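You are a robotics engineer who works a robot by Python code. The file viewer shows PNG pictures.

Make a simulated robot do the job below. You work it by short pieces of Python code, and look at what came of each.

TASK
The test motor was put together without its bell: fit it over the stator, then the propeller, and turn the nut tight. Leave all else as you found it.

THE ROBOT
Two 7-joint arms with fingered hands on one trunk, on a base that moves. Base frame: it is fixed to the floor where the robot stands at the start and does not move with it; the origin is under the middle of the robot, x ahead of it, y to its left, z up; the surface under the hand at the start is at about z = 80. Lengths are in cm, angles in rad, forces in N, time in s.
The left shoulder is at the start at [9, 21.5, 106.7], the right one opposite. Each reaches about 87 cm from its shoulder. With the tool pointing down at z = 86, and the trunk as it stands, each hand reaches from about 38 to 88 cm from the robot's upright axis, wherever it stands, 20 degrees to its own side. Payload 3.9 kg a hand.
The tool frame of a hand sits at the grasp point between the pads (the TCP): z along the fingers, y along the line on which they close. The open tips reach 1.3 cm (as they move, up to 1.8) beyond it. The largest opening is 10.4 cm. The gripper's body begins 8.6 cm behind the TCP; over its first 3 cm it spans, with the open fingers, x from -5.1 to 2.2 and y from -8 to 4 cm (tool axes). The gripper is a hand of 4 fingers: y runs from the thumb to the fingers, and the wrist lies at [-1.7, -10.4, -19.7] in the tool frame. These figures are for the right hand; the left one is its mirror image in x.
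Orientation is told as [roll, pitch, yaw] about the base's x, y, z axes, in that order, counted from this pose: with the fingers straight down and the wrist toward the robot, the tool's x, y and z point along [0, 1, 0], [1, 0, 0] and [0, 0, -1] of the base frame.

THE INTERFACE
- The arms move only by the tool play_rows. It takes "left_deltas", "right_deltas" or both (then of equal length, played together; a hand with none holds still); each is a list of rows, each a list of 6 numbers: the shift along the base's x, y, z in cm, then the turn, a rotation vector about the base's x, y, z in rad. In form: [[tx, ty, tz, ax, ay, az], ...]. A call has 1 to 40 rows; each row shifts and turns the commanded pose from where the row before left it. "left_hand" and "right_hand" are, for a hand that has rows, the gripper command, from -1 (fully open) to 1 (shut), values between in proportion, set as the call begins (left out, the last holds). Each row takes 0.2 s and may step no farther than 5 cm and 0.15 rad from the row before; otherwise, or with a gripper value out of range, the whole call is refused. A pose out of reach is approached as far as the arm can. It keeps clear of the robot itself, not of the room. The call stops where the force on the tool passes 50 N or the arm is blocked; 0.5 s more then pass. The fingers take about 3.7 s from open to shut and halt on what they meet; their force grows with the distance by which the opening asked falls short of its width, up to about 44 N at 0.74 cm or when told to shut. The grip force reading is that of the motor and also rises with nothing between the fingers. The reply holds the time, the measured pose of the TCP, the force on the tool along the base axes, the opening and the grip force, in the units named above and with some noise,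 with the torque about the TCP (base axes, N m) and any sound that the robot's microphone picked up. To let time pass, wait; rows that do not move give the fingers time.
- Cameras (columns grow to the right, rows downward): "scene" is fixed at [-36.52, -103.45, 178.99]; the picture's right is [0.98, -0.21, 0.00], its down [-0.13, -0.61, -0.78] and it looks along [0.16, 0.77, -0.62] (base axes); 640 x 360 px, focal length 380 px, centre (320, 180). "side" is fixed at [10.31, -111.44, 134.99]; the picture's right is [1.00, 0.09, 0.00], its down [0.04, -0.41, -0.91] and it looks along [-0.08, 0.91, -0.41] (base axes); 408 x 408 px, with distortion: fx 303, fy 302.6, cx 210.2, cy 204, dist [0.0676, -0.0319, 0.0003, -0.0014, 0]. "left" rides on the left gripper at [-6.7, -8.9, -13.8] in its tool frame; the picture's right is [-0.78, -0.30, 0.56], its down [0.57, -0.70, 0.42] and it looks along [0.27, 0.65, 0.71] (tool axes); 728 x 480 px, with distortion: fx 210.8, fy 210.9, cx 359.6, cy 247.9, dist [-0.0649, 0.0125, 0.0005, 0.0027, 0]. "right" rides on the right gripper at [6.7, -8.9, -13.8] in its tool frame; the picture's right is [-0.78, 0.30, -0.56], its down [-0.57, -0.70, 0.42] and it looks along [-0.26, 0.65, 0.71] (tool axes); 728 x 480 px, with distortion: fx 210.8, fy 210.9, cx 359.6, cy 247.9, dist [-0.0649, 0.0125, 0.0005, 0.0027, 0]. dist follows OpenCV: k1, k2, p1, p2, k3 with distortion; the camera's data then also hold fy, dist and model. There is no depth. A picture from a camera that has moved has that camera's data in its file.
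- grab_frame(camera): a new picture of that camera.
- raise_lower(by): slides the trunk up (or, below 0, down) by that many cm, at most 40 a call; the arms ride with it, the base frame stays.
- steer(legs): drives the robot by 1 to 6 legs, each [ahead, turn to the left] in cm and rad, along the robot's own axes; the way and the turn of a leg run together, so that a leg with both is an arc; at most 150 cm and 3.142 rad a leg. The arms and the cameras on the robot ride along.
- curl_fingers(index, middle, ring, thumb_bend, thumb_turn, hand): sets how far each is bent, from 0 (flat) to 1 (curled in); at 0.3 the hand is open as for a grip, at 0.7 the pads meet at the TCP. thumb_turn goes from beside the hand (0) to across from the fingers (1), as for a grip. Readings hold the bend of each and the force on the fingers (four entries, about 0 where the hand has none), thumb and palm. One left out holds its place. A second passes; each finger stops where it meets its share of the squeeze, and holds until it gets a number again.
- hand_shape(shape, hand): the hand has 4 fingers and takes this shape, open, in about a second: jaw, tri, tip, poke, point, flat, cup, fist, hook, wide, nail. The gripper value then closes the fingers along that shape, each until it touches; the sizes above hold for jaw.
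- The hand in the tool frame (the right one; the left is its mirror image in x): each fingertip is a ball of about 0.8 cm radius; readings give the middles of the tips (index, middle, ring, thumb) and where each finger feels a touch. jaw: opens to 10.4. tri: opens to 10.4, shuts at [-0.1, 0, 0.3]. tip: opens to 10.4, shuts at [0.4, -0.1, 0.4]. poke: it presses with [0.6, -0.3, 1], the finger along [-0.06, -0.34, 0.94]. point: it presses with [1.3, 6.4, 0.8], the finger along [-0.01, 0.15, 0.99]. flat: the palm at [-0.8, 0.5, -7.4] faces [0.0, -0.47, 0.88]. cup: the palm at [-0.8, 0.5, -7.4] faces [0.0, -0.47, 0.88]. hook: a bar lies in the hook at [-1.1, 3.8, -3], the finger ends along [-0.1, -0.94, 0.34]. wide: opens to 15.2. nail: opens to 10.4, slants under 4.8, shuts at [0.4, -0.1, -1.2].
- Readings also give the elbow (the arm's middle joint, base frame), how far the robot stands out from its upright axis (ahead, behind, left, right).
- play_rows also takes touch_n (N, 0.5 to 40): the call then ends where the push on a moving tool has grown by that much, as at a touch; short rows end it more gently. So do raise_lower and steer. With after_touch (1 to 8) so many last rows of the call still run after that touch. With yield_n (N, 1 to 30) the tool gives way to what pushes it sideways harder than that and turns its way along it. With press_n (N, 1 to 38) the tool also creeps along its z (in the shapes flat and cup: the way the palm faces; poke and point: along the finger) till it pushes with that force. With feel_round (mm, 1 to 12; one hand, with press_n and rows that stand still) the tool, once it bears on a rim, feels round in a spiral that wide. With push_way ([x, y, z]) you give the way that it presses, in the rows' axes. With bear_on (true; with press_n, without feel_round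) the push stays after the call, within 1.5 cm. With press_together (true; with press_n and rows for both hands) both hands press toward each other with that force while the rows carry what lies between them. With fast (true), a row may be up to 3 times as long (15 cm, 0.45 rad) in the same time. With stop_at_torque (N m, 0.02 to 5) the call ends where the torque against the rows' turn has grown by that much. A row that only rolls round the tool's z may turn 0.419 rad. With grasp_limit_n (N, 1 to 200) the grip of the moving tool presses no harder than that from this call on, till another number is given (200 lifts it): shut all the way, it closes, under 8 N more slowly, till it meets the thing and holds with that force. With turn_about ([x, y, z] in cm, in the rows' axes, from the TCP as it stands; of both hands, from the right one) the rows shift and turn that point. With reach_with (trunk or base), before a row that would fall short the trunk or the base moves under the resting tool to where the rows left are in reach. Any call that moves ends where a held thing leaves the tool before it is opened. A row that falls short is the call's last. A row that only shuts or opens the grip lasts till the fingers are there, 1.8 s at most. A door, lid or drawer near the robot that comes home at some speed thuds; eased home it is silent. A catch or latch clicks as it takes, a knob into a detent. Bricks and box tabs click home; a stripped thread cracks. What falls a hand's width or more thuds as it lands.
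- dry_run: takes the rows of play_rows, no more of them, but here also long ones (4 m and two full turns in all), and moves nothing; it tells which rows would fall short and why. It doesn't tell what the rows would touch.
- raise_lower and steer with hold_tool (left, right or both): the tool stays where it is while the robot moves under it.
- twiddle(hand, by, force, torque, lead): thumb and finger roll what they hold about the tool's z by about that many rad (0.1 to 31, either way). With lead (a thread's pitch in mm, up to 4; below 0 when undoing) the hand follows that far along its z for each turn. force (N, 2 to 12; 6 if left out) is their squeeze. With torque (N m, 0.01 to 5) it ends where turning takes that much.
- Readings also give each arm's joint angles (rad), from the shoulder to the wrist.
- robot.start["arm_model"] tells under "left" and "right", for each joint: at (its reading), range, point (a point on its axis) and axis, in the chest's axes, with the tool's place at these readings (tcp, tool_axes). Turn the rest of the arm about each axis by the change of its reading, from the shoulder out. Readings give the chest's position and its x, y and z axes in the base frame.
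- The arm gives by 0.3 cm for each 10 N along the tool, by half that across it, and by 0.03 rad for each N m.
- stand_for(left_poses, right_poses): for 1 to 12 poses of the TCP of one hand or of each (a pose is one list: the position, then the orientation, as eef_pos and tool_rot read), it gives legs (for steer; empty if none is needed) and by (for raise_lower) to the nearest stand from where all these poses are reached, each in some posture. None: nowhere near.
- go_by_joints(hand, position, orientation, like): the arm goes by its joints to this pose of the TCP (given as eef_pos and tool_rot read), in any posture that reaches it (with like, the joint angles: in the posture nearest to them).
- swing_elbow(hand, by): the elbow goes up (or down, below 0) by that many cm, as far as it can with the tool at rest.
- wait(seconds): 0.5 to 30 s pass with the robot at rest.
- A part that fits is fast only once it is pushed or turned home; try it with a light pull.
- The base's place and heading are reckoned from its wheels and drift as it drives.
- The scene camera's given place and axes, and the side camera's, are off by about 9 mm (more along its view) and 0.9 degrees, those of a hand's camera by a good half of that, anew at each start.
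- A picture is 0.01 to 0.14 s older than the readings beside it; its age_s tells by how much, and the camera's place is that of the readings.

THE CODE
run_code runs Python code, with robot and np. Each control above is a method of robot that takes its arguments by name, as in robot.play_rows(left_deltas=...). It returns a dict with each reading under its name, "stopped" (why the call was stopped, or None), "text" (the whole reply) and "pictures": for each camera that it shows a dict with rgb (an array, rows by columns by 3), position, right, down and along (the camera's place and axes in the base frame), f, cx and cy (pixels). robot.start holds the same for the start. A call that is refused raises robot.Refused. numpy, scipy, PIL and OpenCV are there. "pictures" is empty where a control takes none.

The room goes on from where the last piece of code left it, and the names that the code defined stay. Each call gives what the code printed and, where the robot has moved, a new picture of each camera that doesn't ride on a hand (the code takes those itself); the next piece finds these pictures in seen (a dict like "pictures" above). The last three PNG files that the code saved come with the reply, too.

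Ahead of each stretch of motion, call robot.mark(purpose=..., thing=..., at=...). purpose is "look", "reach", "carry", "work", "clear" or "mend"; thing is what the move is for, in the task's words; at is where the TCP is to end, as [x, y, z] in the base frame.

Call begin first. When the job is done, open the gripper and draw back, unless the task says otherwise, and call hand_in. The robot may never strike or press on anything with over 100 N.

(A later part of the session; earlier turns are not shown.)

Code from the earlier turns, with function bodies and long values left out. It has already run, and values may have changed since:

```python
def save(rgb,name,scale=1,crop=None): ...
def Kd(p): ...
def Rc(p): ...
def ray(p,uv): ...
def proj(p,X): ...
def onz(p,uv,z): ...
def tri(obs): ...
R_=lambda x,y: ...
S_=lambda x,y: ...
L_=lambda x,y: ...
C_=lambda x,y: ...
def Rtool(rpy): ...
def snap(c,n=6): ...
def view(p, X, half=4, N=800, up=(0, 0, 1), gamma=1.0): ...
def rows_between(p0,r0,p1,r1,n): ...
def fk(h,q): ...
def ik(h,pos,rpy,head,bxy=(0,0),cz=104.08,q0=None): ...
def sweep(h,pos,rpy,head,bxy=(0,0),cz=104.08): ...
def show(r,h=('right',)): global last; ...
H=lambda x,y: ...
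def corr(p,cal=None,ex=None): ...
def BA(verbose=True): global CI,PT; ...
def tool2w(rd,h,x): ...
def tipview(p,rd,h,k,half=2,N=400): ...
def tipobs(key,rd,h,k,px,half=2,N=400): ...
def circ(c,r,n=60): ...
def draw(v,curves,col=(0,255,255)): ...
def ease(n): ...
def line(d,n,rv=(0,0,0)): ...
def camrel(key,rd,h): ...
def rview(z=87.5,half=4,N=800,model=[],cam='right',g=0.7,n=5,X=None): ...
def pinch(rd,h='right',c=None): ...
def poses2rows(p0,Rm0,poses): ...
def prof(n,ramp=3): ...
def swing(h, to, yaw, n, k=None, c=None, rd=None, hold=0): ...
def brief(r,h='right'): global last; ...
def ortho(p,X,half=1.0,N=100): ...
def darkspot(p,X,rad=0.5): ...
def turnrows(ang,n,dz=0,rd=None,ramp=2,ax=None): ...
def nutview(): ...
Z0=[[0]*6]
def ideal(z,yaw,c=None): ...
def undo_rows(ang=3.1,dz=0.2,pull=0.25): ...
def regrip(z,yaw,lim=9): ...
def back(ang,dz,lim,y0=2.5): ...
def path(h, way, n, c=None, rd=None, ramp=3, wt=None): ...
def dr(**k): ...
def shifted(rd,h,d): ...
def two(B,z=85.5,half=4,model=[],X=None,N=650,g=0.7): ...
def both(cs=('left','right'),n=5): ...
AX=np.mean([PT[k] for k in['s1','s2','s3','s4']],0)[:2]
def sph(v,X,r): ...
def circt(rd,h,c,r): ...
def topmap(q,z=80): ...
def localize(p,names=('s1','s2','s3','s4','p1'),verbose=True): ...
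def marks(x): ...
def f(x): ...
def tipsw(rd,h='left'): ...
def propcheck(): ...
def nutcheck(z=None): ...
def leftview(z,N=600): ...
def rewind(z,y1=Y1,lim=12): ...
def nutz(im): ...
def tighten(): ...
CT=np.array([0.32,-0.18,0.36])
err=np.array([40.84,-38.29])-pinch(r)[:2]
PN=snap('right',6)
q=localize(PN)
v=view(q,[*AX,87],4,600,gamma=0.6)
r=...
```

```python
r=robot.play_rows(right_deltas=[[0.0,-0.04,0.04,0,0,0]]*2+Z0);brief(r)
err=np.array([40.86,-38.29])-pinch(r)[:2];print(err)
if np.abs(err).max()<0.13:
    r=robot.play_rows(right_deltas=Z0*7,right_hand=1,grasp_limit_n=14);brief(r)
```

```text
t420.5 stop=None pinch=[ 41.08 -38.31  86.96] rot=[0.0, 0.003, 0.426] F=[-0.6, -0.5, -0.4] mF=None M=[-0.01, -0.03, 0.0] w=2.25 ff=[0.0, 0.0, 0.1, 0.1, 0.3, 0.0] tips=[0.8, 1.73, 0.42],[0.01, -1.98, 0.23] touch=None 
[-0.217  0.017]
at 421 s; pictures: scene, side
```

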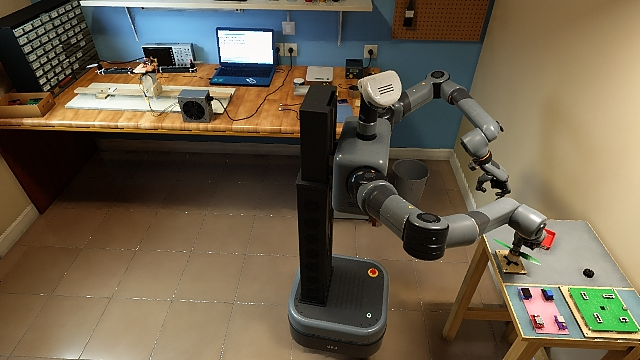

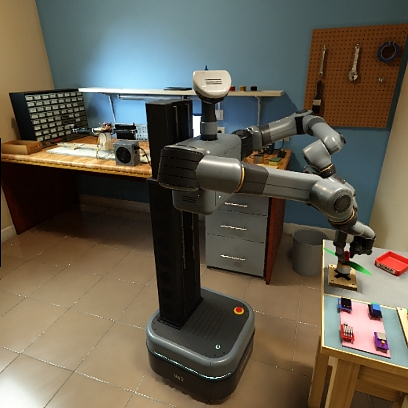

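```python
r=robot.play_rows(right_deltas=[[-0.09,0.02,0,0,0,0]]+Z0*7,right_hand=1,grasp_limit_n=14);brief(r)
```

```text
t422.9 stop=None pinch=[ 40.9  -38.59  86.93] rot=[0.0, 0.003, 0.424] F=[1.2, -3.6, 0.5] mF=[0.55, -2.8, 0.08] M=[-0.03, 0.01, 0.03] w=1.43 ff=[11.8, 0.0, 0.0, 0.0, 12.6, 0.1] tips=[0.82, 1.17, 0.25],[-0.21, -1.37, 0.2] touch=[[0.84, 0.83, 0.38], None, None, [0.23, -0.93, 0.24]] touchmid=[ 40.88 -38.43  86.98]
at 423 s; pictures: scene, side
```

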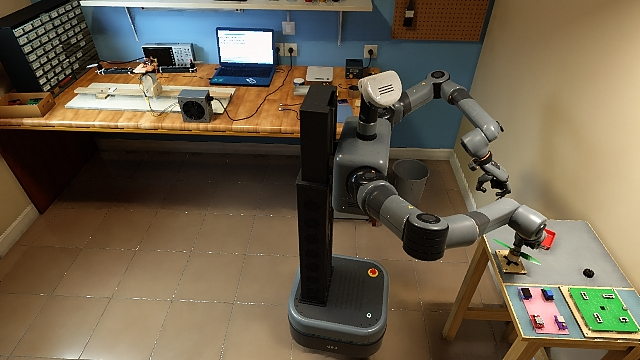

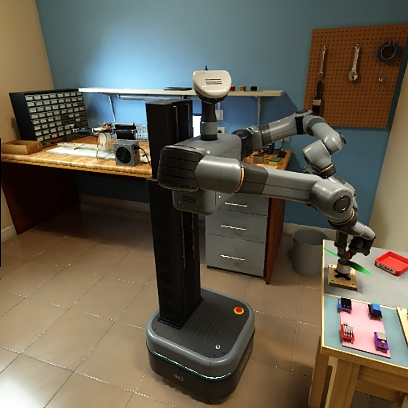

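```python
r=robot.play_rows(right_deltas=[[-0.02,0.07,0,0,0,0]]*2+Z0*2,right_hand=1,grasp_limit_n=20);brief(r)
F=np.array(r['right_mean force'][:2])
if np.linalg.norm(F)<3.2:
    r=robot.play_rows(right_deltas=Z0*3,right_hand=1,grasp_limit_n=32);brief(r)
```

```text
t423.8 stop=None pinch=[ 40.89 -38.58  86.9 ] rot=[-0.002, 0.003, 0.422] F=[1.9, -7.0, 0.1] mF=[2.03, -6.62, -0.35] M=[-0.03, -0.04, -0.06] w=1.32 ff=[16.7, 0.1, 0.0, 0.1, 18.5, 0.0] tips=[0.82, 1.17, 0.25],[-0.25, -1.36, 0.2] touch=[[0.85, 0.76, 0.42], None, None, [0.08, -0.91, 0.13]] touchmid=[ 40.88 -38.5   86.98]
at 424 s; pictures: scene, side
```

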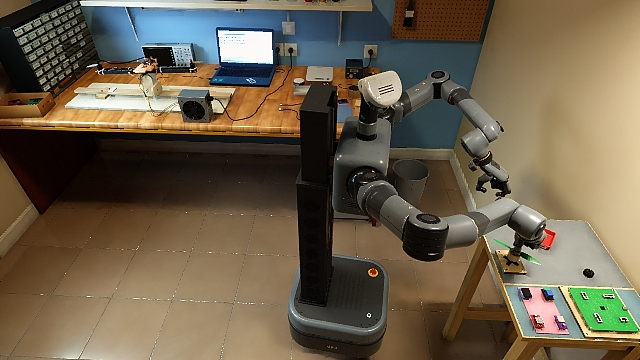

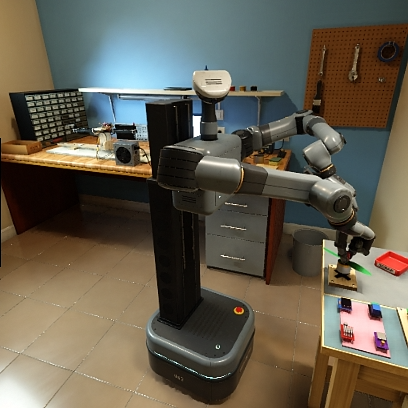

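```python
robot.mark(purpose='work',thing='nut',at=[41.05,-38.8,87.3])
r=robot.play_rows(right_deltas=turnrows(-0.2,6,0,ramp=1),right_hand=1,grasp_limit_n=34,stop_at_torque=0.39);brief(r)
m=r['right_moment'][2]
if not r['stopped'] and m<0.31 and np.linalg.norm(r['right_wrist_force'])<12:
    r=robot.play_rows(right_deltas=turnrows(-0.2,6,0,ramp=1),stop_at_torque=max(0.05,0.34-m));brief(r)
save(leftview(86.35),'a.png')
```

```text
t425.3 stop=None pinch=[ 40.87 -38.67  86.82] rot=[-0.002, -0.001, 0.224] F=[6.0, -6.9, 0.6] mF=None M=[0.05, -0.04, -0.03] w=1.0 ff=[30.9, 0.1, 0.1, 0.0, 32.0, 0.0] tips=[0.8, 1.07, 0.26],[-0.51, -0.86, 0.04] touch=[[0.64, 0.66, 0.39], None, None, [0.02, -0.55, 0.13]] touchmid=[ 41.03 -38.7   86.92] 
t427.0 stop=None pinch=[ 41.29 -39.07  87.07] rot=[-0.004, -0.007, 0.01] F=[17.8, -14.5, 0.2] mF=None M=[-0.06, 0.02, -0.2] w=0.7 ff=[37.2, 0.0, 0.0, 0.0, 0.0, 0.1] tips=[0.71, 0.62, 0.25],[-0.07, 0.79, -0.54] touch=[[0.64, 0.4, 0.14], None, None, None]
at 427 s; pictures: scene, side, a.png
```

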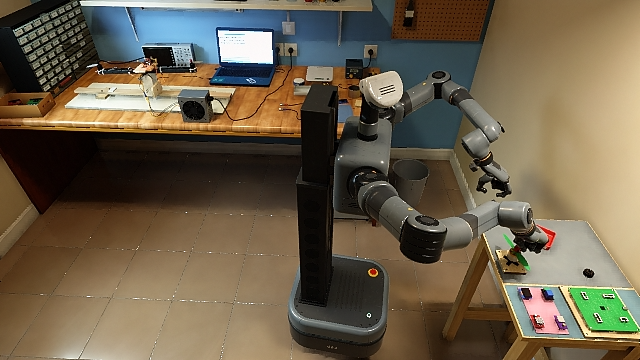

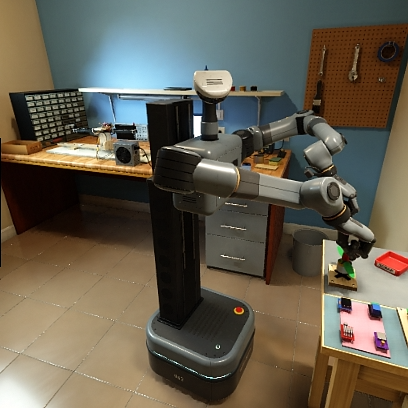

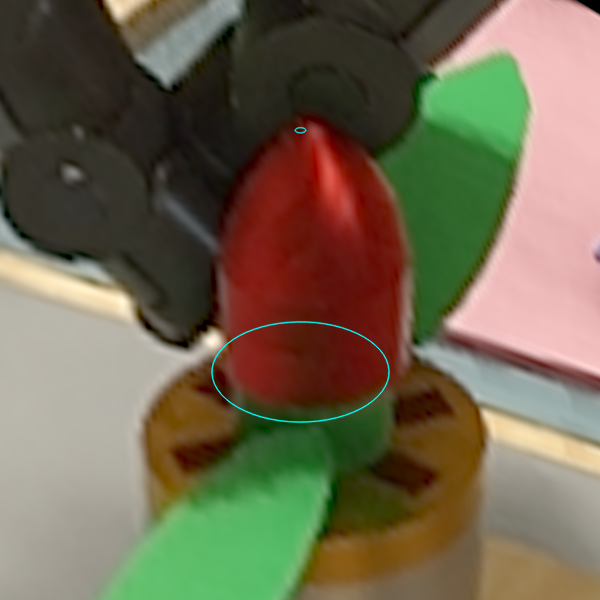

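```python
print([l for l in r['text'].split('\n') if not l.startswith('left') and not l.startswith('right')])
robot.mark(purpose='mend',thing='nut',at=[40.95,-38.2,87.55])
rows=[[0.25,-0.55,0.05,0,0,0],[0.25,-0.55,0.1,0,0,0],[0.15,-0.35,0.4,0,0,0.03],[0,0,0.9,0,0,0.05],[0,0,1.2,0,0,0.05],[-0.2,0.4,0.9,0,0,0.05],[-0.3,0.6,0.4,0,0,0.03]]
r=robot.play_rows(right_deltas=rows,right_hand=1,grasp_limit_n=2);brief(r)
assert pinch(r)[2]>90.2
r=robot.hand_shape(shape='tri',hand='right');brief(r);print(r['right_fingertips'])
B26=both();save(two(B26,z=86.5,half=4,g=0.6,model=[(89.15,0.05),(86.35,0.88)]),'a.png');save(B26['right']['rgb'],'r.png',2);print(nutz(leftview(86.3)))
```

```text
['t: 427.0', 'trunk travel left (down, up): [-49.0, 45.0]', 'robot x, y, heading: [-4.04, 0.82, -0.411]', 'stands out: [62.7, 23.5, 47.6, 54.0]', 'chest position: [-3.64, 0.54, 103.72]', 'chest axes: [[0.9183, -0.3959, -0.0034], [0.3959, 0.9183, 0.0009], [0.0028, -0.0022, 1.0]]']
t428.6 stop=stopped in row 3 (right hand): the held thing left the tool; the commanded pose is now the measured one pinch=[ 41.31 -39.41  87.3 ] rot=[-0.002, -0.001, 0.023] F=[2.4, -2.0, 0.0] mF=None M=[0.02, -0.01, -0.03] w=0.07 ff=[1.9, 0.0, 0.0, 0.1, 0.1, 0.0] tips=[0.69, 0.7, 0.39],[-0.1, -0.39, 0.24] touch=[[0.68, 0.14, 0.26], None, None, None] {'stopped in row 3 (right hand)': 'the held thing left the tool; the commanded pose is now the measured one'}
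Traceback (most recent call last):
  File "code88", line 6, in <module>
    assert pinch(r)[2]>90.2
           ^^^^^^^^^^^^^^^^
AssertionError
at 429 s; pictures: scene, side
```

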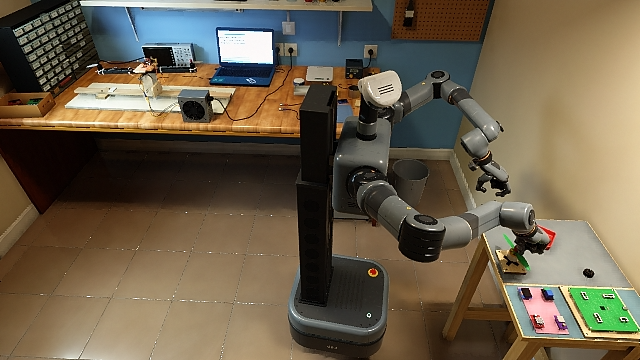

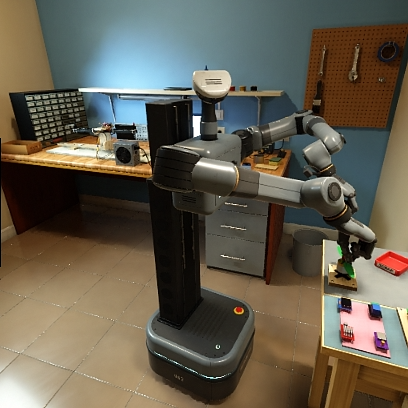

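```python
rows=[[0.2,-0.25,0.3,0,0,0.02],[0.05,-0.1,0.9,0,0,0.05],[0,0,1.2,0,0,0.05],[-0.25,0.5,0.9,0,0,0.05],[-0.35,0.7,0.4,0,0,0.03]]
r=robot.play_rows(right_deltas=rows);brief(r)
assert pinch(r)[2]>90.2
r=robot.hand_shape(shape='tri',hand='right');brief(r);print(r['right_fingertips'])
B26=both();save(two(B26,z=86.5,half=4,g=0.6,model=[(89.15,0.05),(86.35,0.88)]),'a.png');save(B26['right']['rgb'],'r.png',2);print(nutz(leftview(86.3)))
```

```text
t430.1 stop=None pinch=[ 40.86 -38.6   90.98] rot=[-0.002, -0.002, 0.221] F=[0.6, 0.4, -0.1] mF=None M=[-0.01, 0.01, 0.01] w=0.0 ff=[0.0, 0.0, 0.1, 0.0, 0.0, 0.1] tips=[0.75, 0.59, 0.4],[-0.17, -0.46, 0.22] touch=None 
t431.0 stop=None pinch=[ 40.85 -38.62  90.97] rot=[-0.002, -0.002, 0.221] F=[0.1, 0.7, -0.5] mF=None M=[0.01, 0.01, 0.0] w=9.5 ff=[0.1, 0.1, 0.0, 0.1, 0.0, 0.1] tips=[1.23, 5.12, 0.46],[0.04, -5.61, 0.32] touch=None 
[[1.23, 5.12, 0.46], [-1.1, 5.71, 0.42], [-2.98, -0.61, -5.43], [0.04, -5.61, 0.32]]
['s1', 's2', 'p1'] [ 0.01  -0.045  0.031 -0.002 -0.001  0.   ] [ 0.8  0.1 -0.9 -0.1  0.  -0.2]
['s1', 's2'] [-0.041 -0.035 -0.002 -0.001  0.     0.   ] [-0.7  0.2  0.7 -0.1]
135.5
at 431 s; pictures: scene, side, a.png, r.png
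```

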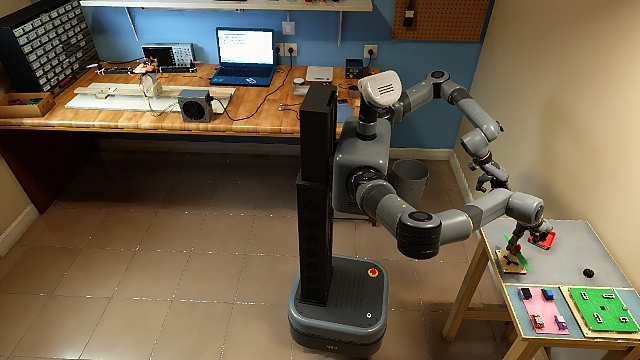

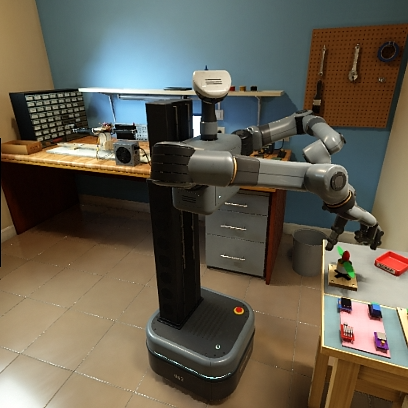

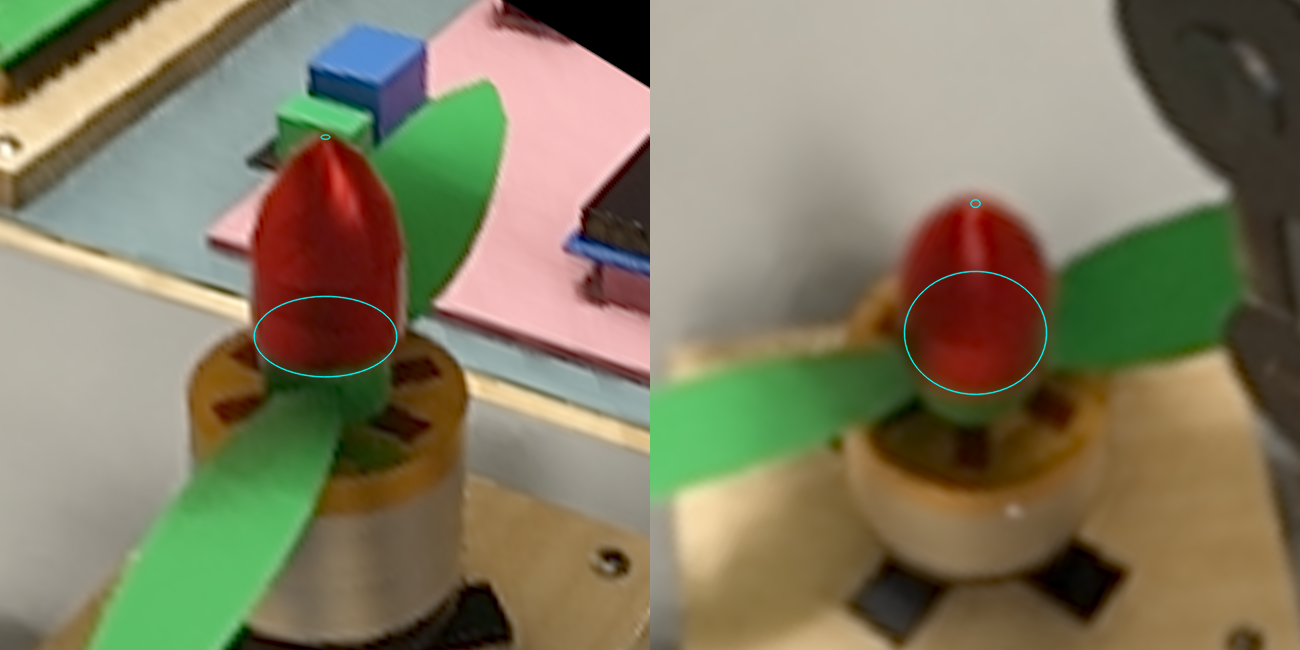

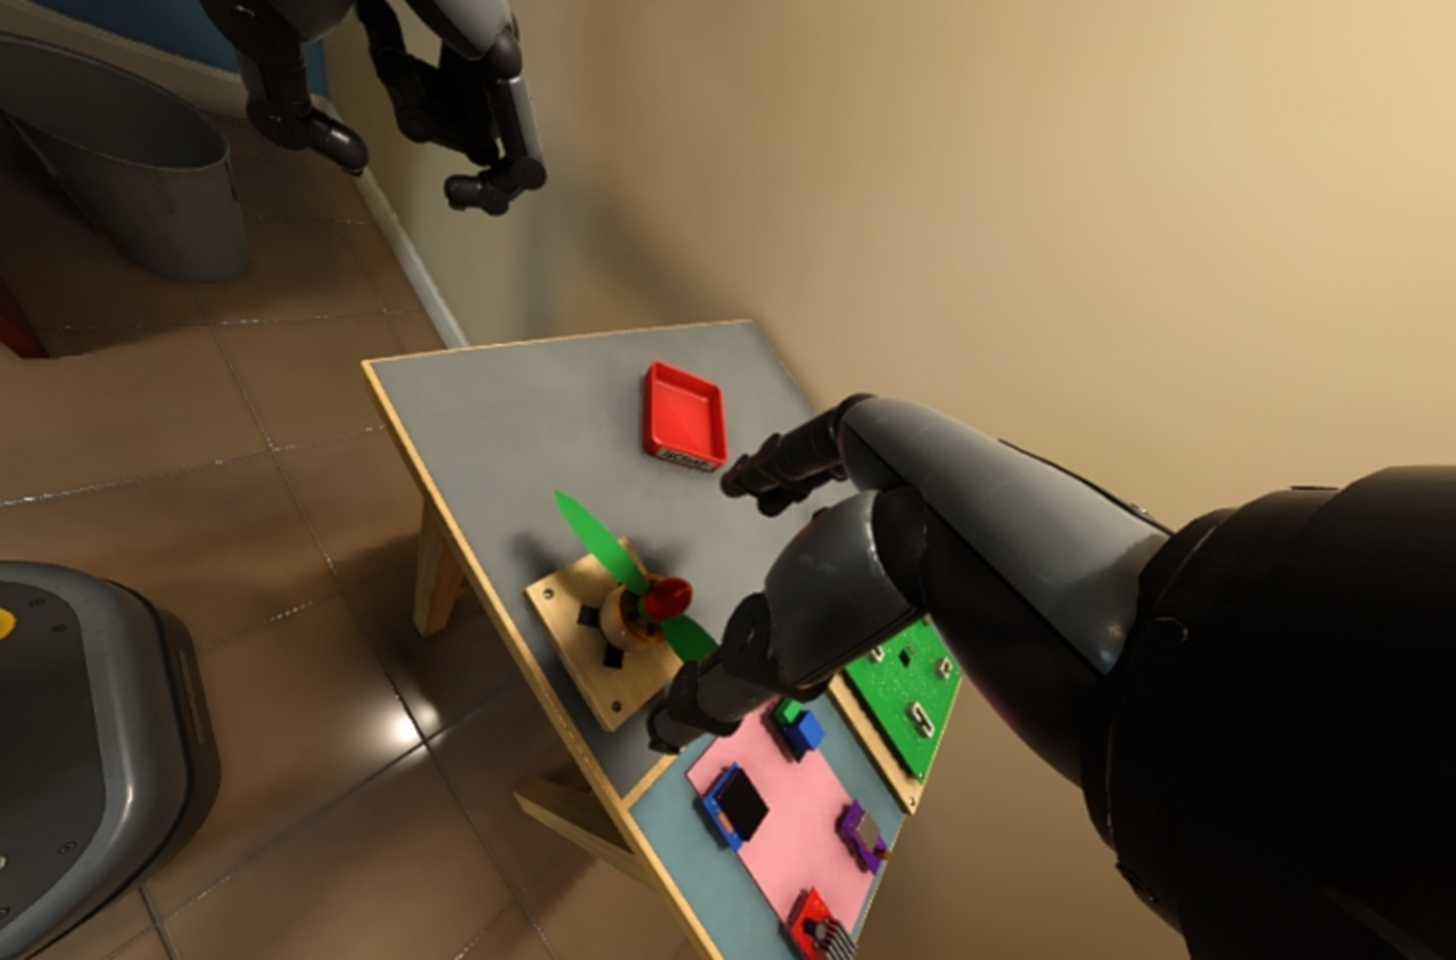

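```python
C3=np.array([-0.06,-0.2,0.36]);T3=np.array([40.84,-38.32,87.15])
r=robot.play_rows(right_deltas=path('right',[[40.84,-38.32,89.5,0.22],[*T3,0.22]],12,c=C3),right_hand=0.42,grasp_limit_n=20,touch_n=4);brief(r);print(r['right_fingertips'])
err=T3-pinch(r,'right',C3);print(err)
PN=snap('right',6);PN['rd']=last;q=localize(PN)
v=view(q,[*AX,87],4,600,gamma=0.6)
save(np.hstack([draw(v,[circ([*AX,z],rr) for z,rr in[(89.1,0.05),(86.35,0.88)]]),leftview(86.35)]),'a.png')
```

```text
t434.0 stop=None pinch=[ 40.81 -37.87  87.18] rot=[-0.002, -0.002, 0.221] F=[0.7, -0.3, -0.3] mF=None M=[0.02, 0.04, 0.03] w=2.81 ff=[0.1, 0.1, 0.1, 0.0, 0.0, 0.0] tips=[0.88, 2.2, 0.41],[0.0, -2.32, 0.3] touch=None 
[[0.88, 2.2, 0.41], [-1.16, 2.31, 0.4], [-2.98, -0.61, -5.43], [0.0, -2.32, 0.3]]
[ 0.031  0.013 -0.03 ]
['s1', 's2'] [-0.018 -0.022 -0.004 -0.     0.     0.001] [-0.4  0.2  0.4 -0.1]
at 434 s; pictures: scene, side, a.png
```

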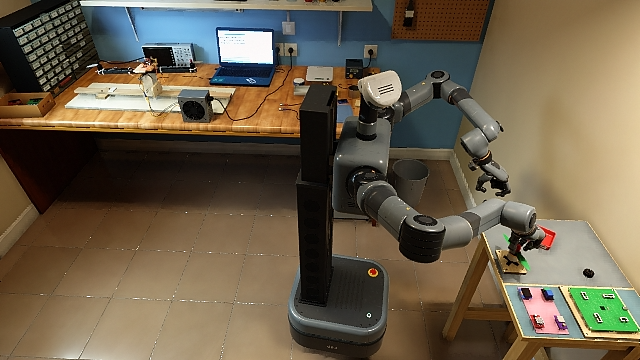

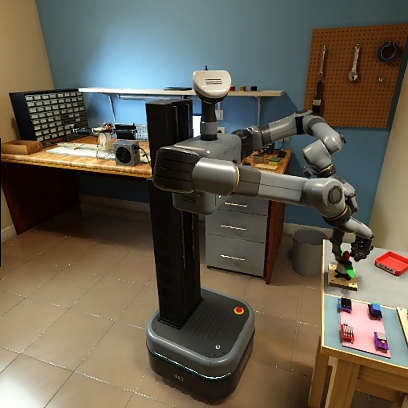

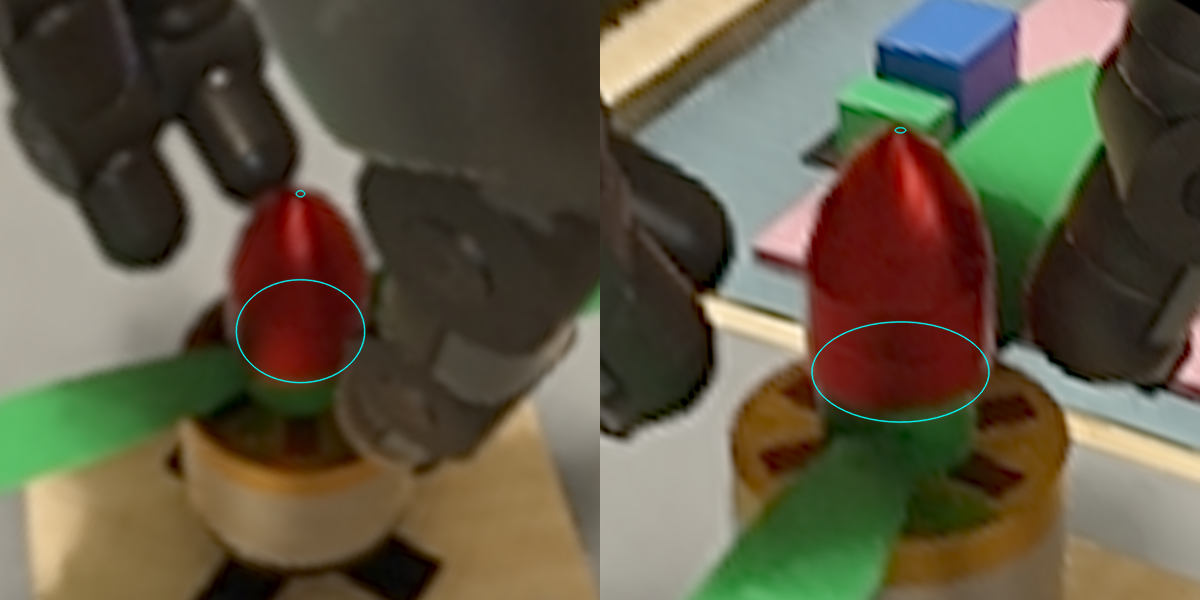

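```python
RD3=last
r=robot.play_rows(right_deltas=Z0*7,right_hand=1,grasp_limit_n=24);brief(r);print(r['right_fingertips'],T3-pinch(r,'right',C3))
save(leftview(86.35),'a.png')
```

```text
t437.6 stop=None pinch=[ 40.83 -37.85  87.21] rot=[-0.001, -0.003, 0.224] F=[0.0, 1.9, -0.4] mF=[-0.04, 0.7, 0.28] M=[0.03, -0.03, 0.04] w=0.55 ff=[11.4, 6.8, 0.1, 0.0, 16.2, 0.1] tips=[0.83, 0.98, 0.51],[-0.09, -1.73, 0.29] touch=[[0.5, 0.65, 0.51], [-0.85, 0.36, 0.34], None, [-0.02, -1.07, 0.2]] touchmid=[ 40.75 -38.02  87.21] 
[[0.83, 0.98, 0.51], [-1.1, 0.72, 0.33], [-2.97, -0.52, -6.42], [-0.09, -1.73, 0.29]] [ 0.011 -0.007 -0.059]
at 438 s; pictures: scene, side, a.png
```

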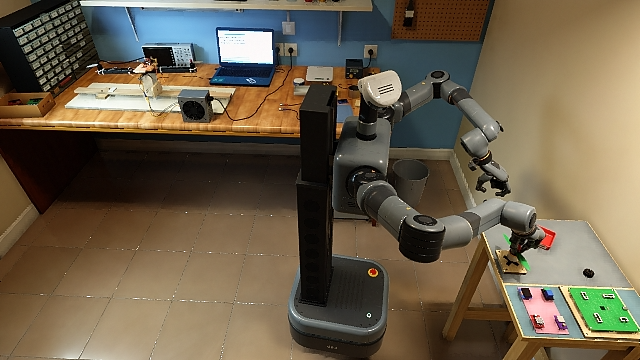

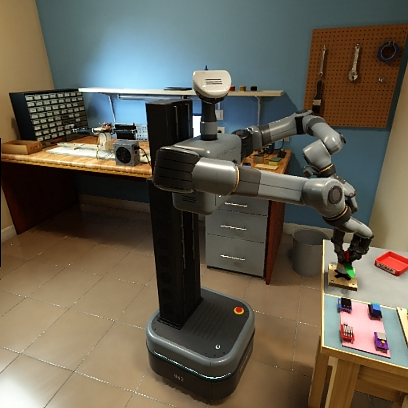

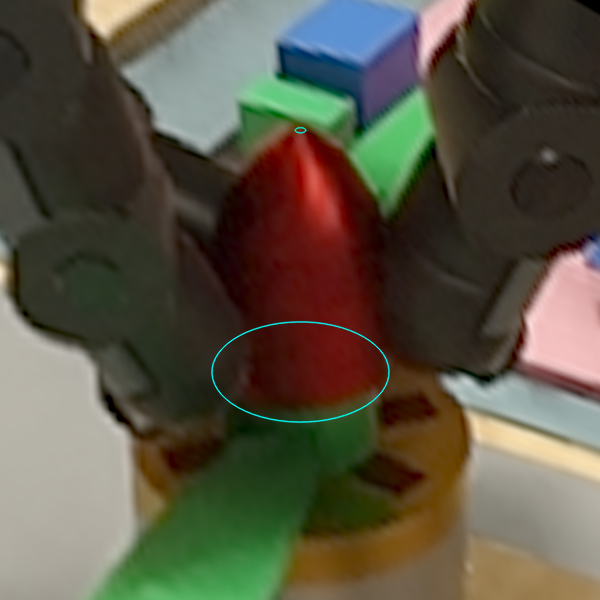

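```python
robot.mark(purpose='work',thing='nut',at=[41.0,-38.3,87.55])
r=robot.play_rows(right_deltas=turnrows(-0.3,8,0,ramp=1,rd=RD3,ax=T3[:2]),right_hand=1,grasp_limit_n=32,stop_at_torque=0.29);brief(r);print(r['right_fingertips'],T3-pinch(r,'right',C3))
save(leftview(86.35),'a.png')
```

```text
t439.8 stop=None pinch=[ 40.87 -38.03  87.21] rot=[-0.004, -0.002, -0.079] F=[-1.6, -1.9, 0.6] mF=None M=[0.02, -0.05, 0.09] w=0.33 ff=[23.7, 12.2, 0.0, 0.0, 30.7, 0.0] tips=[0.83, 0.98, 0.51],[-0.28, -1.59, 0.15] touch=[[0.57, 0.61, 0.51], [-0.73, 0.18, 0.34], None, [-0.11, -1.12, 0.22]] touchmid=[ 40.7  -38.18  87.2 ] 
[[0.83, 0.98, 0.51], [-1.07, 0.43, 0.18], [-3.01, -0.45, -6.43], [-0.28, -1.59, 0.15]] [ 0.104  0.156 -0.06 ]
at 440 s; pictures: scene, side, a.png
```

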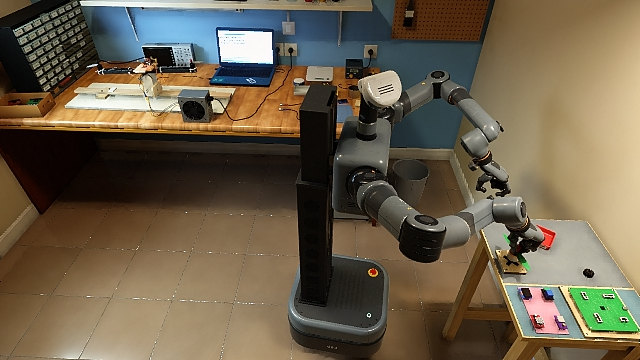

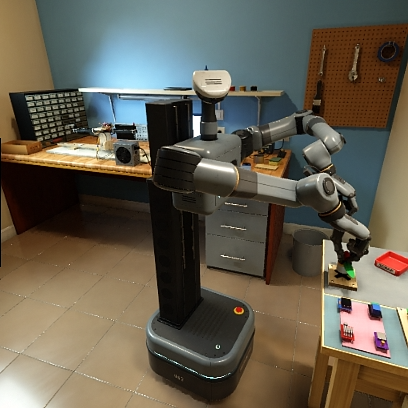

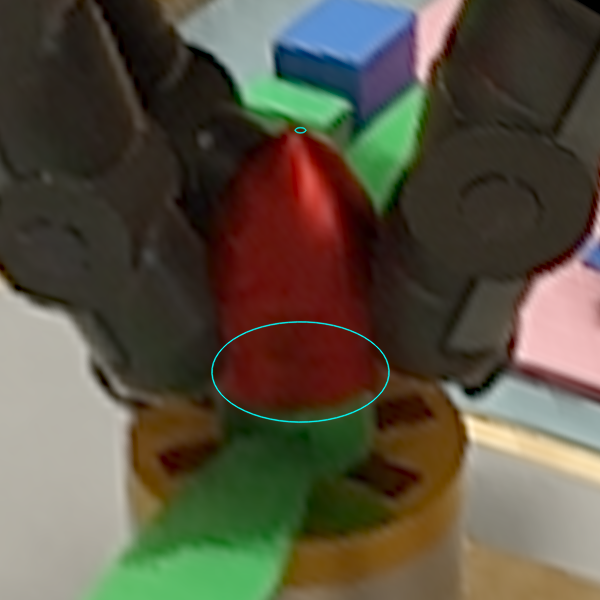

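```python
def ideal3(y):return {'right_eef_pos':T3-Rtool([0,0,y])@C3,'right_tool_rot':[0,0,y]}
r=robot.play_rows(right_deltas=turnrows(-0.22,6,0,ramp=1,rd=ideal3(-0.08),ax=T3[:2]),stop_at_torque=0.24);brief(r);print(r['right_fingertips'],T3-pinch(r,'right',C3))
save(leftview(86.35),'a.png')
```

```text
t441.5 stop=None pinch=[ 40.93 -38.07  87.2 ] rot=[0.003, -0.004, -0.285] F=[-1.0, -3.0, -0.1] mF=None M=[0.05, -0.1, 0.3] w=0.28 ff=[28.0, 12.1, 0.1, 0.0, 34.8, 0.0] tips=[0.83, 0.98, 0.51],[-0.43, -1.54, 0.21] touch=[[0.46, 0.57, 0.4], [-0.66, 0.13, 0.22], None, [0.0, -1.18, 0.13]] touchmid=[ 40.68 -38.16  87.29] 
[[0.83, 0.98, 0.51], [-1.07, 0.43, 0.18], [-3.01, -0.45, -6.43], [-0.43, -1.54, 0.21]] [ 0.137  0.151 -0.049]
at 441 s; pictures: scene, side, a.png
```

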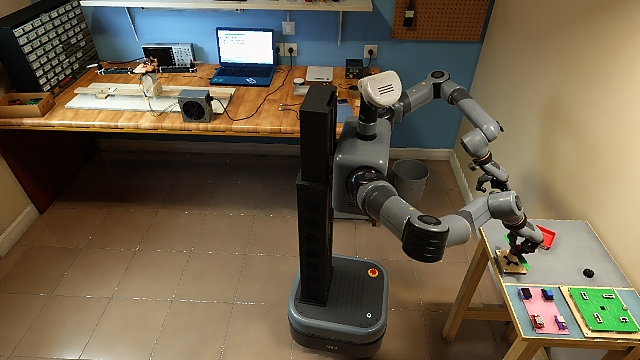

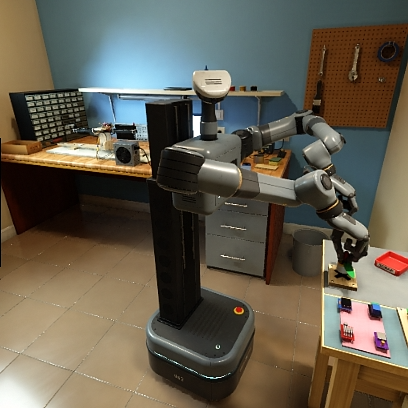

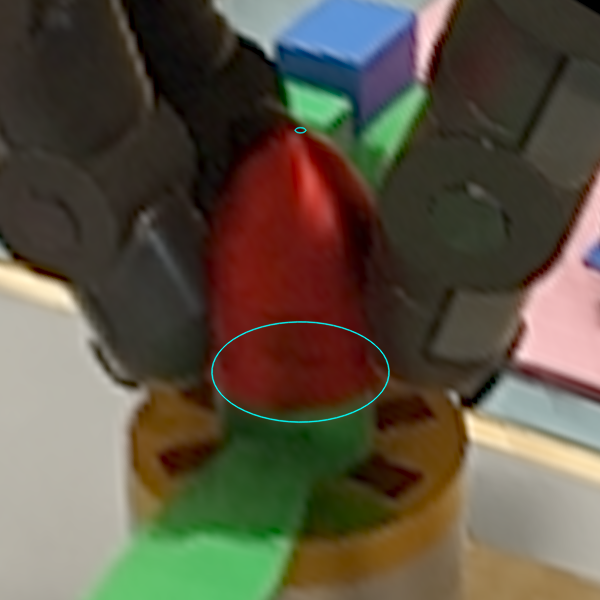

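```python
r=robot.play_rows(right_deltas=turnrows(-0.08,3,0,ramp=1,rd=ideal3(-0.3),ax=T3[:2]),stop_at_torque=0.08);brief(r);print(r['right_fingertips'],T3-pinch(r,'right',C3))
print([l for l in r['text'].split('\n') if not l.startswith('left') and not l.startswith('right')])
save(leftview(86.35),'a.png')
```

```text
t443.0 stop=None pinch=[ 41.54 -38.28  87.11] rot=[0.002, -0.007, -0.375] F=[11.4, -5.8, -0.2] mF=None M=[-0.02, 0.0, 0.02] w=0.0 ff=[0.1, 15.0, 0.0, 0.0, 0.0, 0.0] tips=[0.69, 0.61, 0.44],[1.52, 0.28, -0.31] touch=[None, [-0.78, -0.24, 0.23], None, None] 
[[0.69, 0.61, 0.44], [-1.16, 0.14, 0.13], [-3.01, -0.45, -6.43], [1.52, 0.28, -0.31]] [-0.445  0.343  0.042]
['t: 443.0', 'trunk travel left (down, up): [-49.0, 45.0]', 'robot x, y, heading: [-4.05, 0.82, -0.411]', 'stands out: [61.7, 23.5, 47.7, 53.1]', 'chest position: [-3.61, 0.63, 103.67]', 'chest axes: [[0.9188, -0.3948, -0.0023], [0.3948, 0.9188, -0.0001], [0.0022, -0.0008, 1.0]]']
at 443 s; pictures: scene, side, a.png
```

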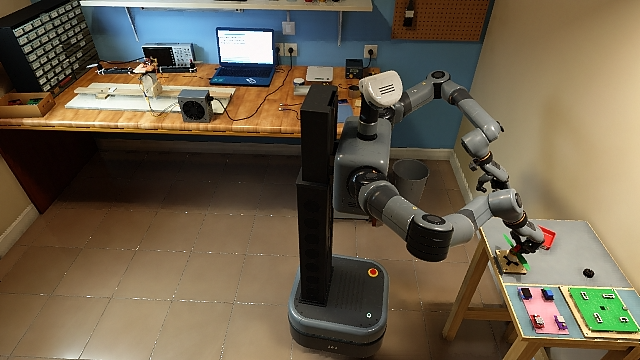

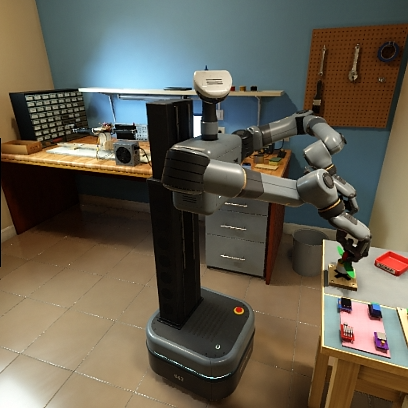

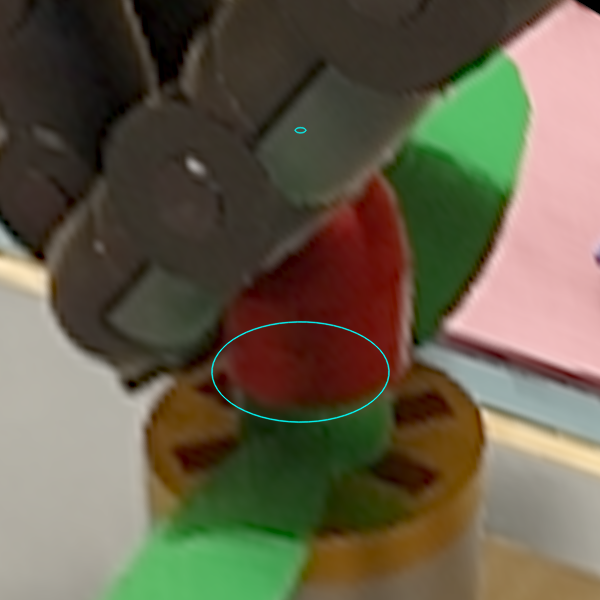

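```python
robot.mark(purpose='clear',thing='nut',at=[38.5,-45,98])
r=robot.play_rows(right_deltas=[[0.35,-0.2,0.03,0,0,0],[0.35,-0.2,0.1,0,0,0],[0.25,-0.1,0.4,0,0,0],[0.1,0,0.9,0,0,0],[0,0,1.3,0,0,0],[0,0,1.3,0,0,0]],right_hand=1,grasp_limit_n=2);brief(r)
if pinch(r)[2]<90.5:
    r=robot.play_rows(right_deltas=line([0.3,-0.1,91.2-pinch(r)[2]],5));brief(r)
assert pinch(r)[2]>90.5
r=robot.play_rows(right_deltas=path('right',[[41,-39.5,94.5,-0.3],[38.5,-44.6,97.6,-0.1]],14),right_hand=-1,grasp_limit_n=200,left_deltas=line([-1,3,8],14),left_hand=-1);brief(r);brief(r,'left')
B27=both(('left','right','side','scene'),n=8)
im=two(B27,z=85.5,half=5,g=0.7,N=600,model=[(89.15,0.05)])
save(np.vstack([im[:,:1200],im[:,1200:]]),'a.png');save(B27['right']['rgb'],'r.png',2)
save(np.hstack([topmap(CI['l1']),topmap(B27['left']['q'])]),'b.png')
```

```text
t444.5 stop=stopped in row 6 (right hand): the held thing left the tool; the commanded pose is now the measured one pinch=[ 42.02 -38.42  90.87] rot=[0.002, -0.003, -0.378] F=[-0.1, 0.2, -1.0] mF=None M=[0.02, -0.01, -0.01] w=0.0 ff=[0.0, 0.1, 0.1, 0.1, 0.0, 0.0] tips=[0.75, 0.14, 0.37],[0.12, -0.98, 0.28] touch=None {'stopped in row 6 (right hand)': 'the held thing left the tool; the commanded pose is now the measured one'}
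t447.8 stop=None pinch=[ 38.55 -44.52  97.53] rot=[0.004, -0.001, -0.103] F=[0.9, -0.2, -0.3] mF=None M=[0.02, 0.02, -0.03] w=10.17 ff=[0.0, 0.1, 0.0, 0.1, 0.0, 0.0] tips=[1.2, 5.89, 0.3],[0.05, -6.04, 0.11] touch=None 
t447.8 stop=None pinch=[ 44.82 -11.07  95.81] rot=[0.0, -0.015, -0.492] F=[0.2, -0.6, -0.6] mF=None M=[-0.02, 0.01, -0.02] w=10.21 ff=[0.0, 0.1, 0.0, 0.0, 0.0, 0.0] tips=[-1.17, 5.54, 0.39],[-0.06, -6.01, 0.14] touch=None 
['s1', 's2', 's4', 'p1'] [-0.026 -0.047  0.034 -0.002 -0.     0.   ] [ 1.4  0.3 -0.4  0.   0.1 -0.3 -0.2 -0.2]
['s1', 's2', 'p1'] [-0.028  0.046  0.02   0.     0.     0.   ] [-0.7  0.3  0.1 -0.4  0.2  0. ]
at 448 s; pictures: scene, side, a.png, r.png, b.png
```

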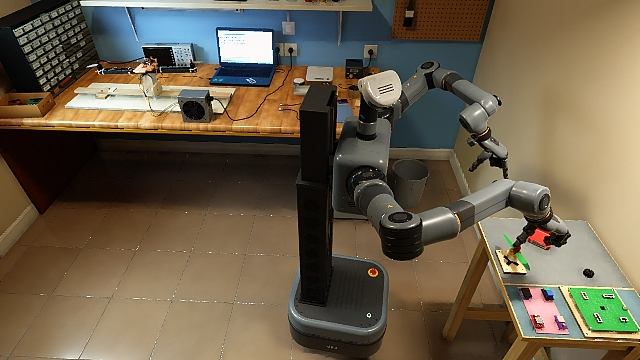

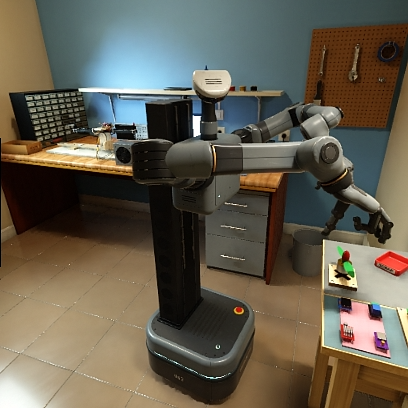

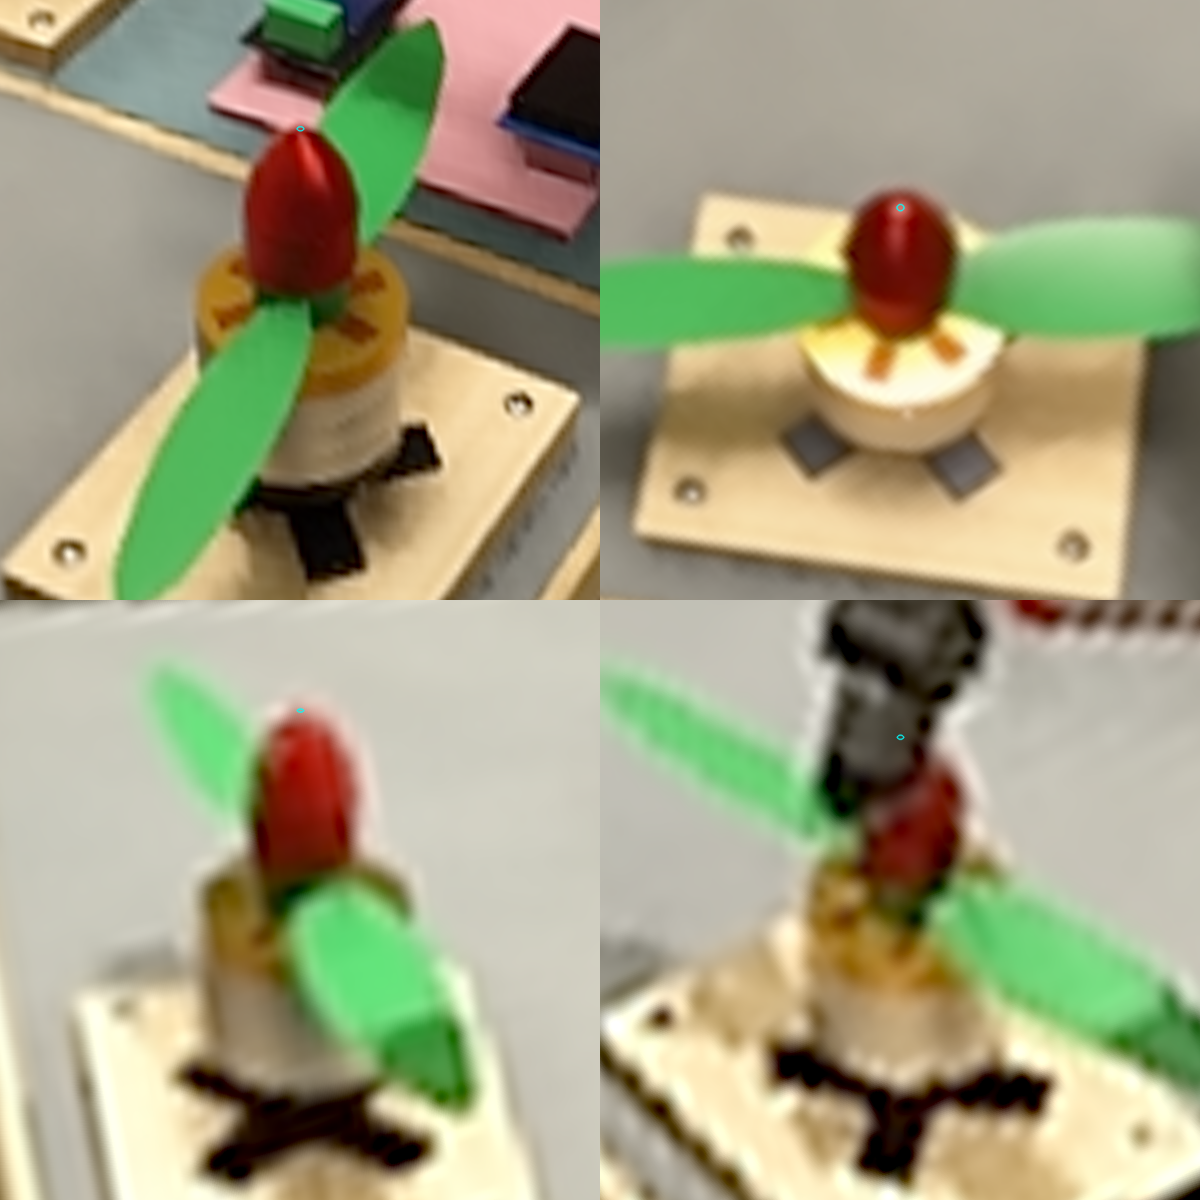

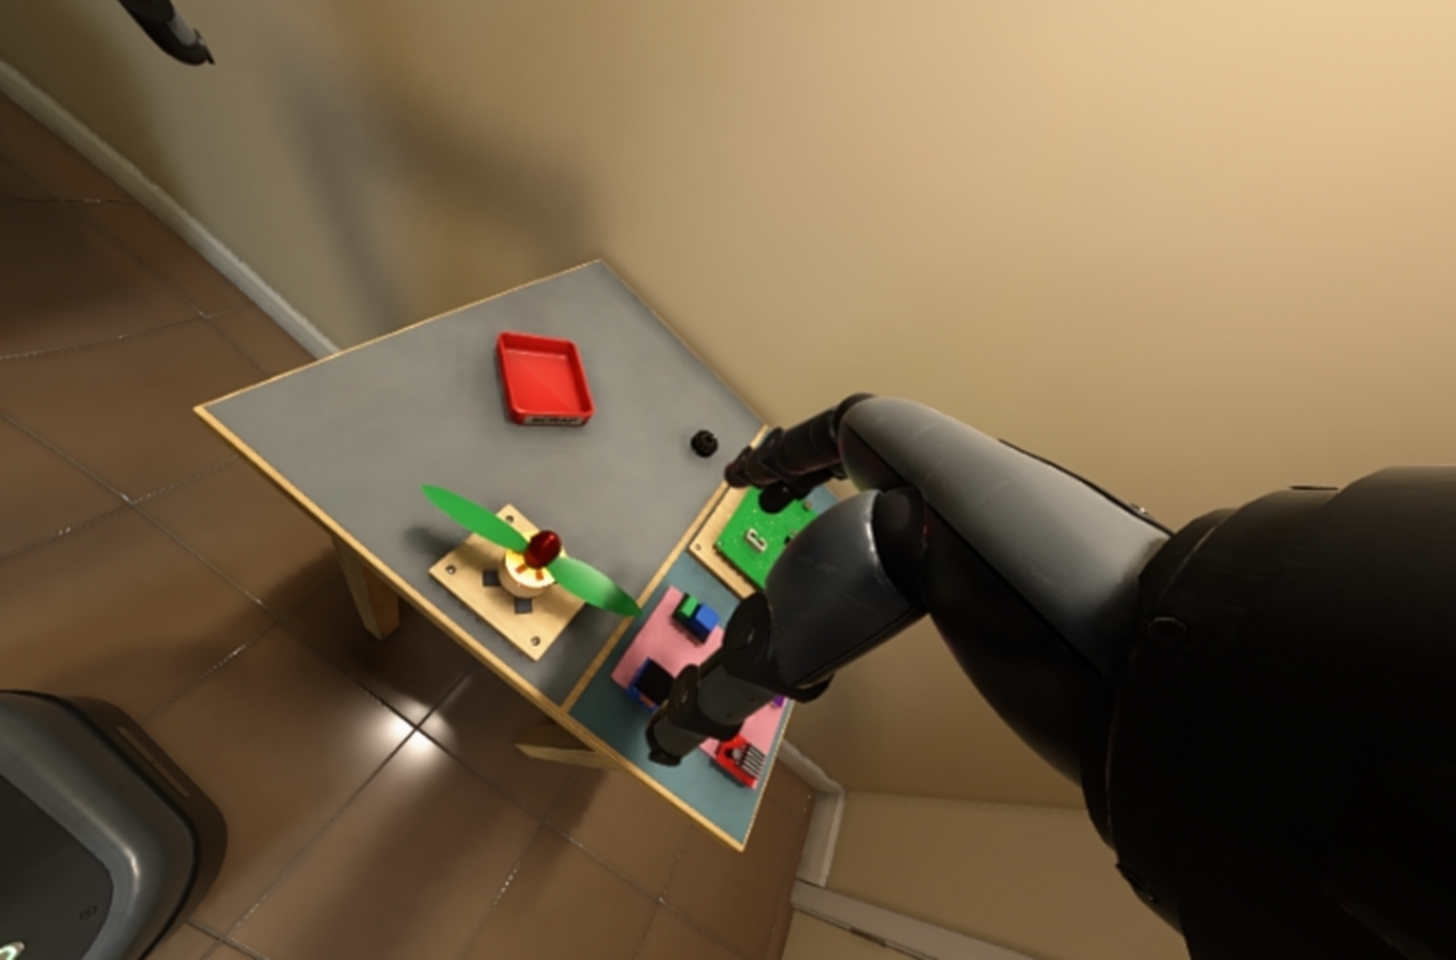

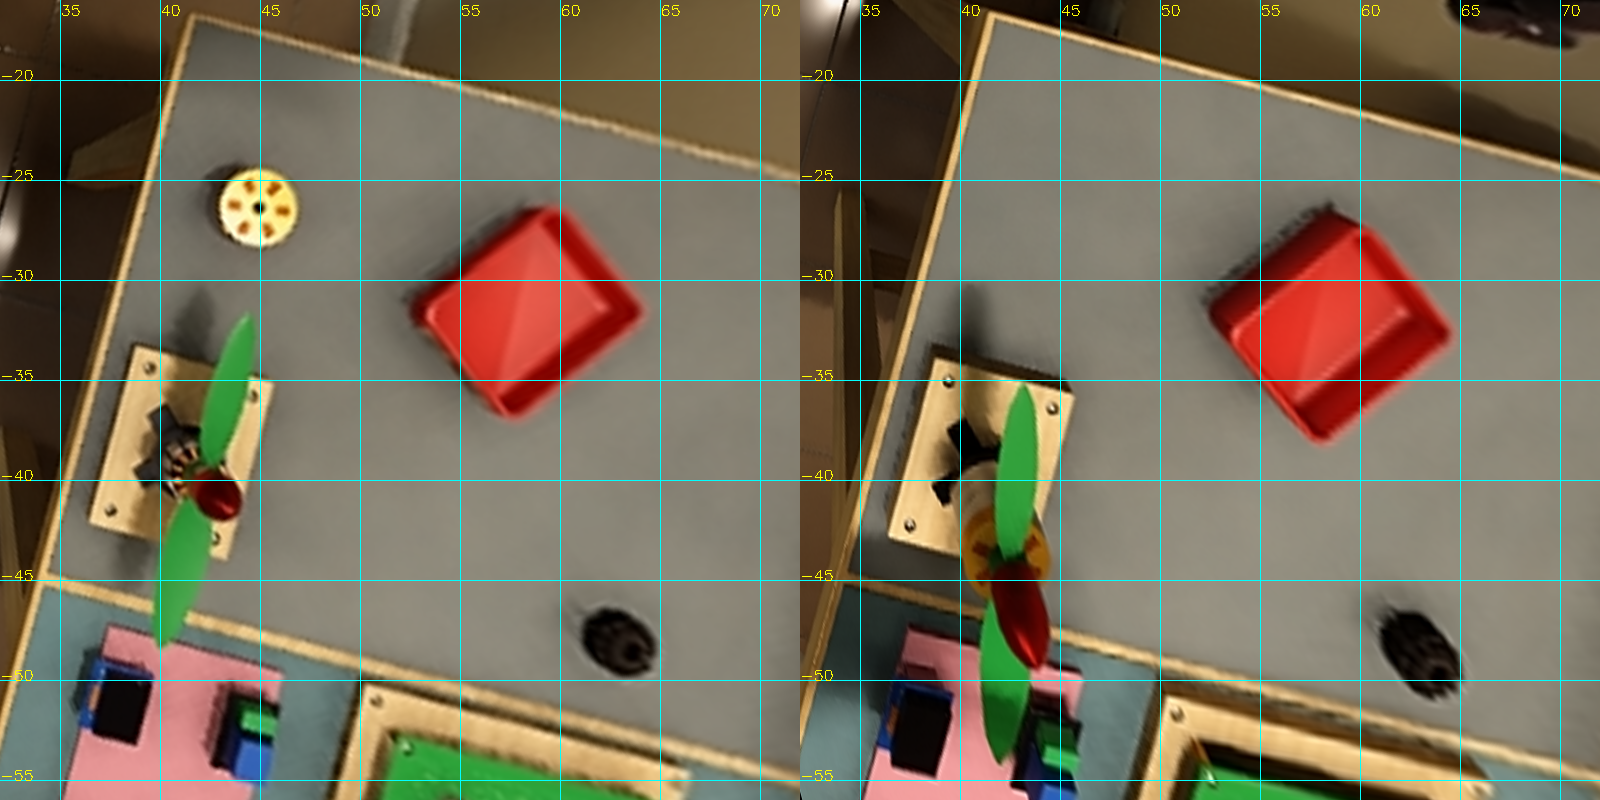

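Request:
hand_in()

```text
Handed in.
```

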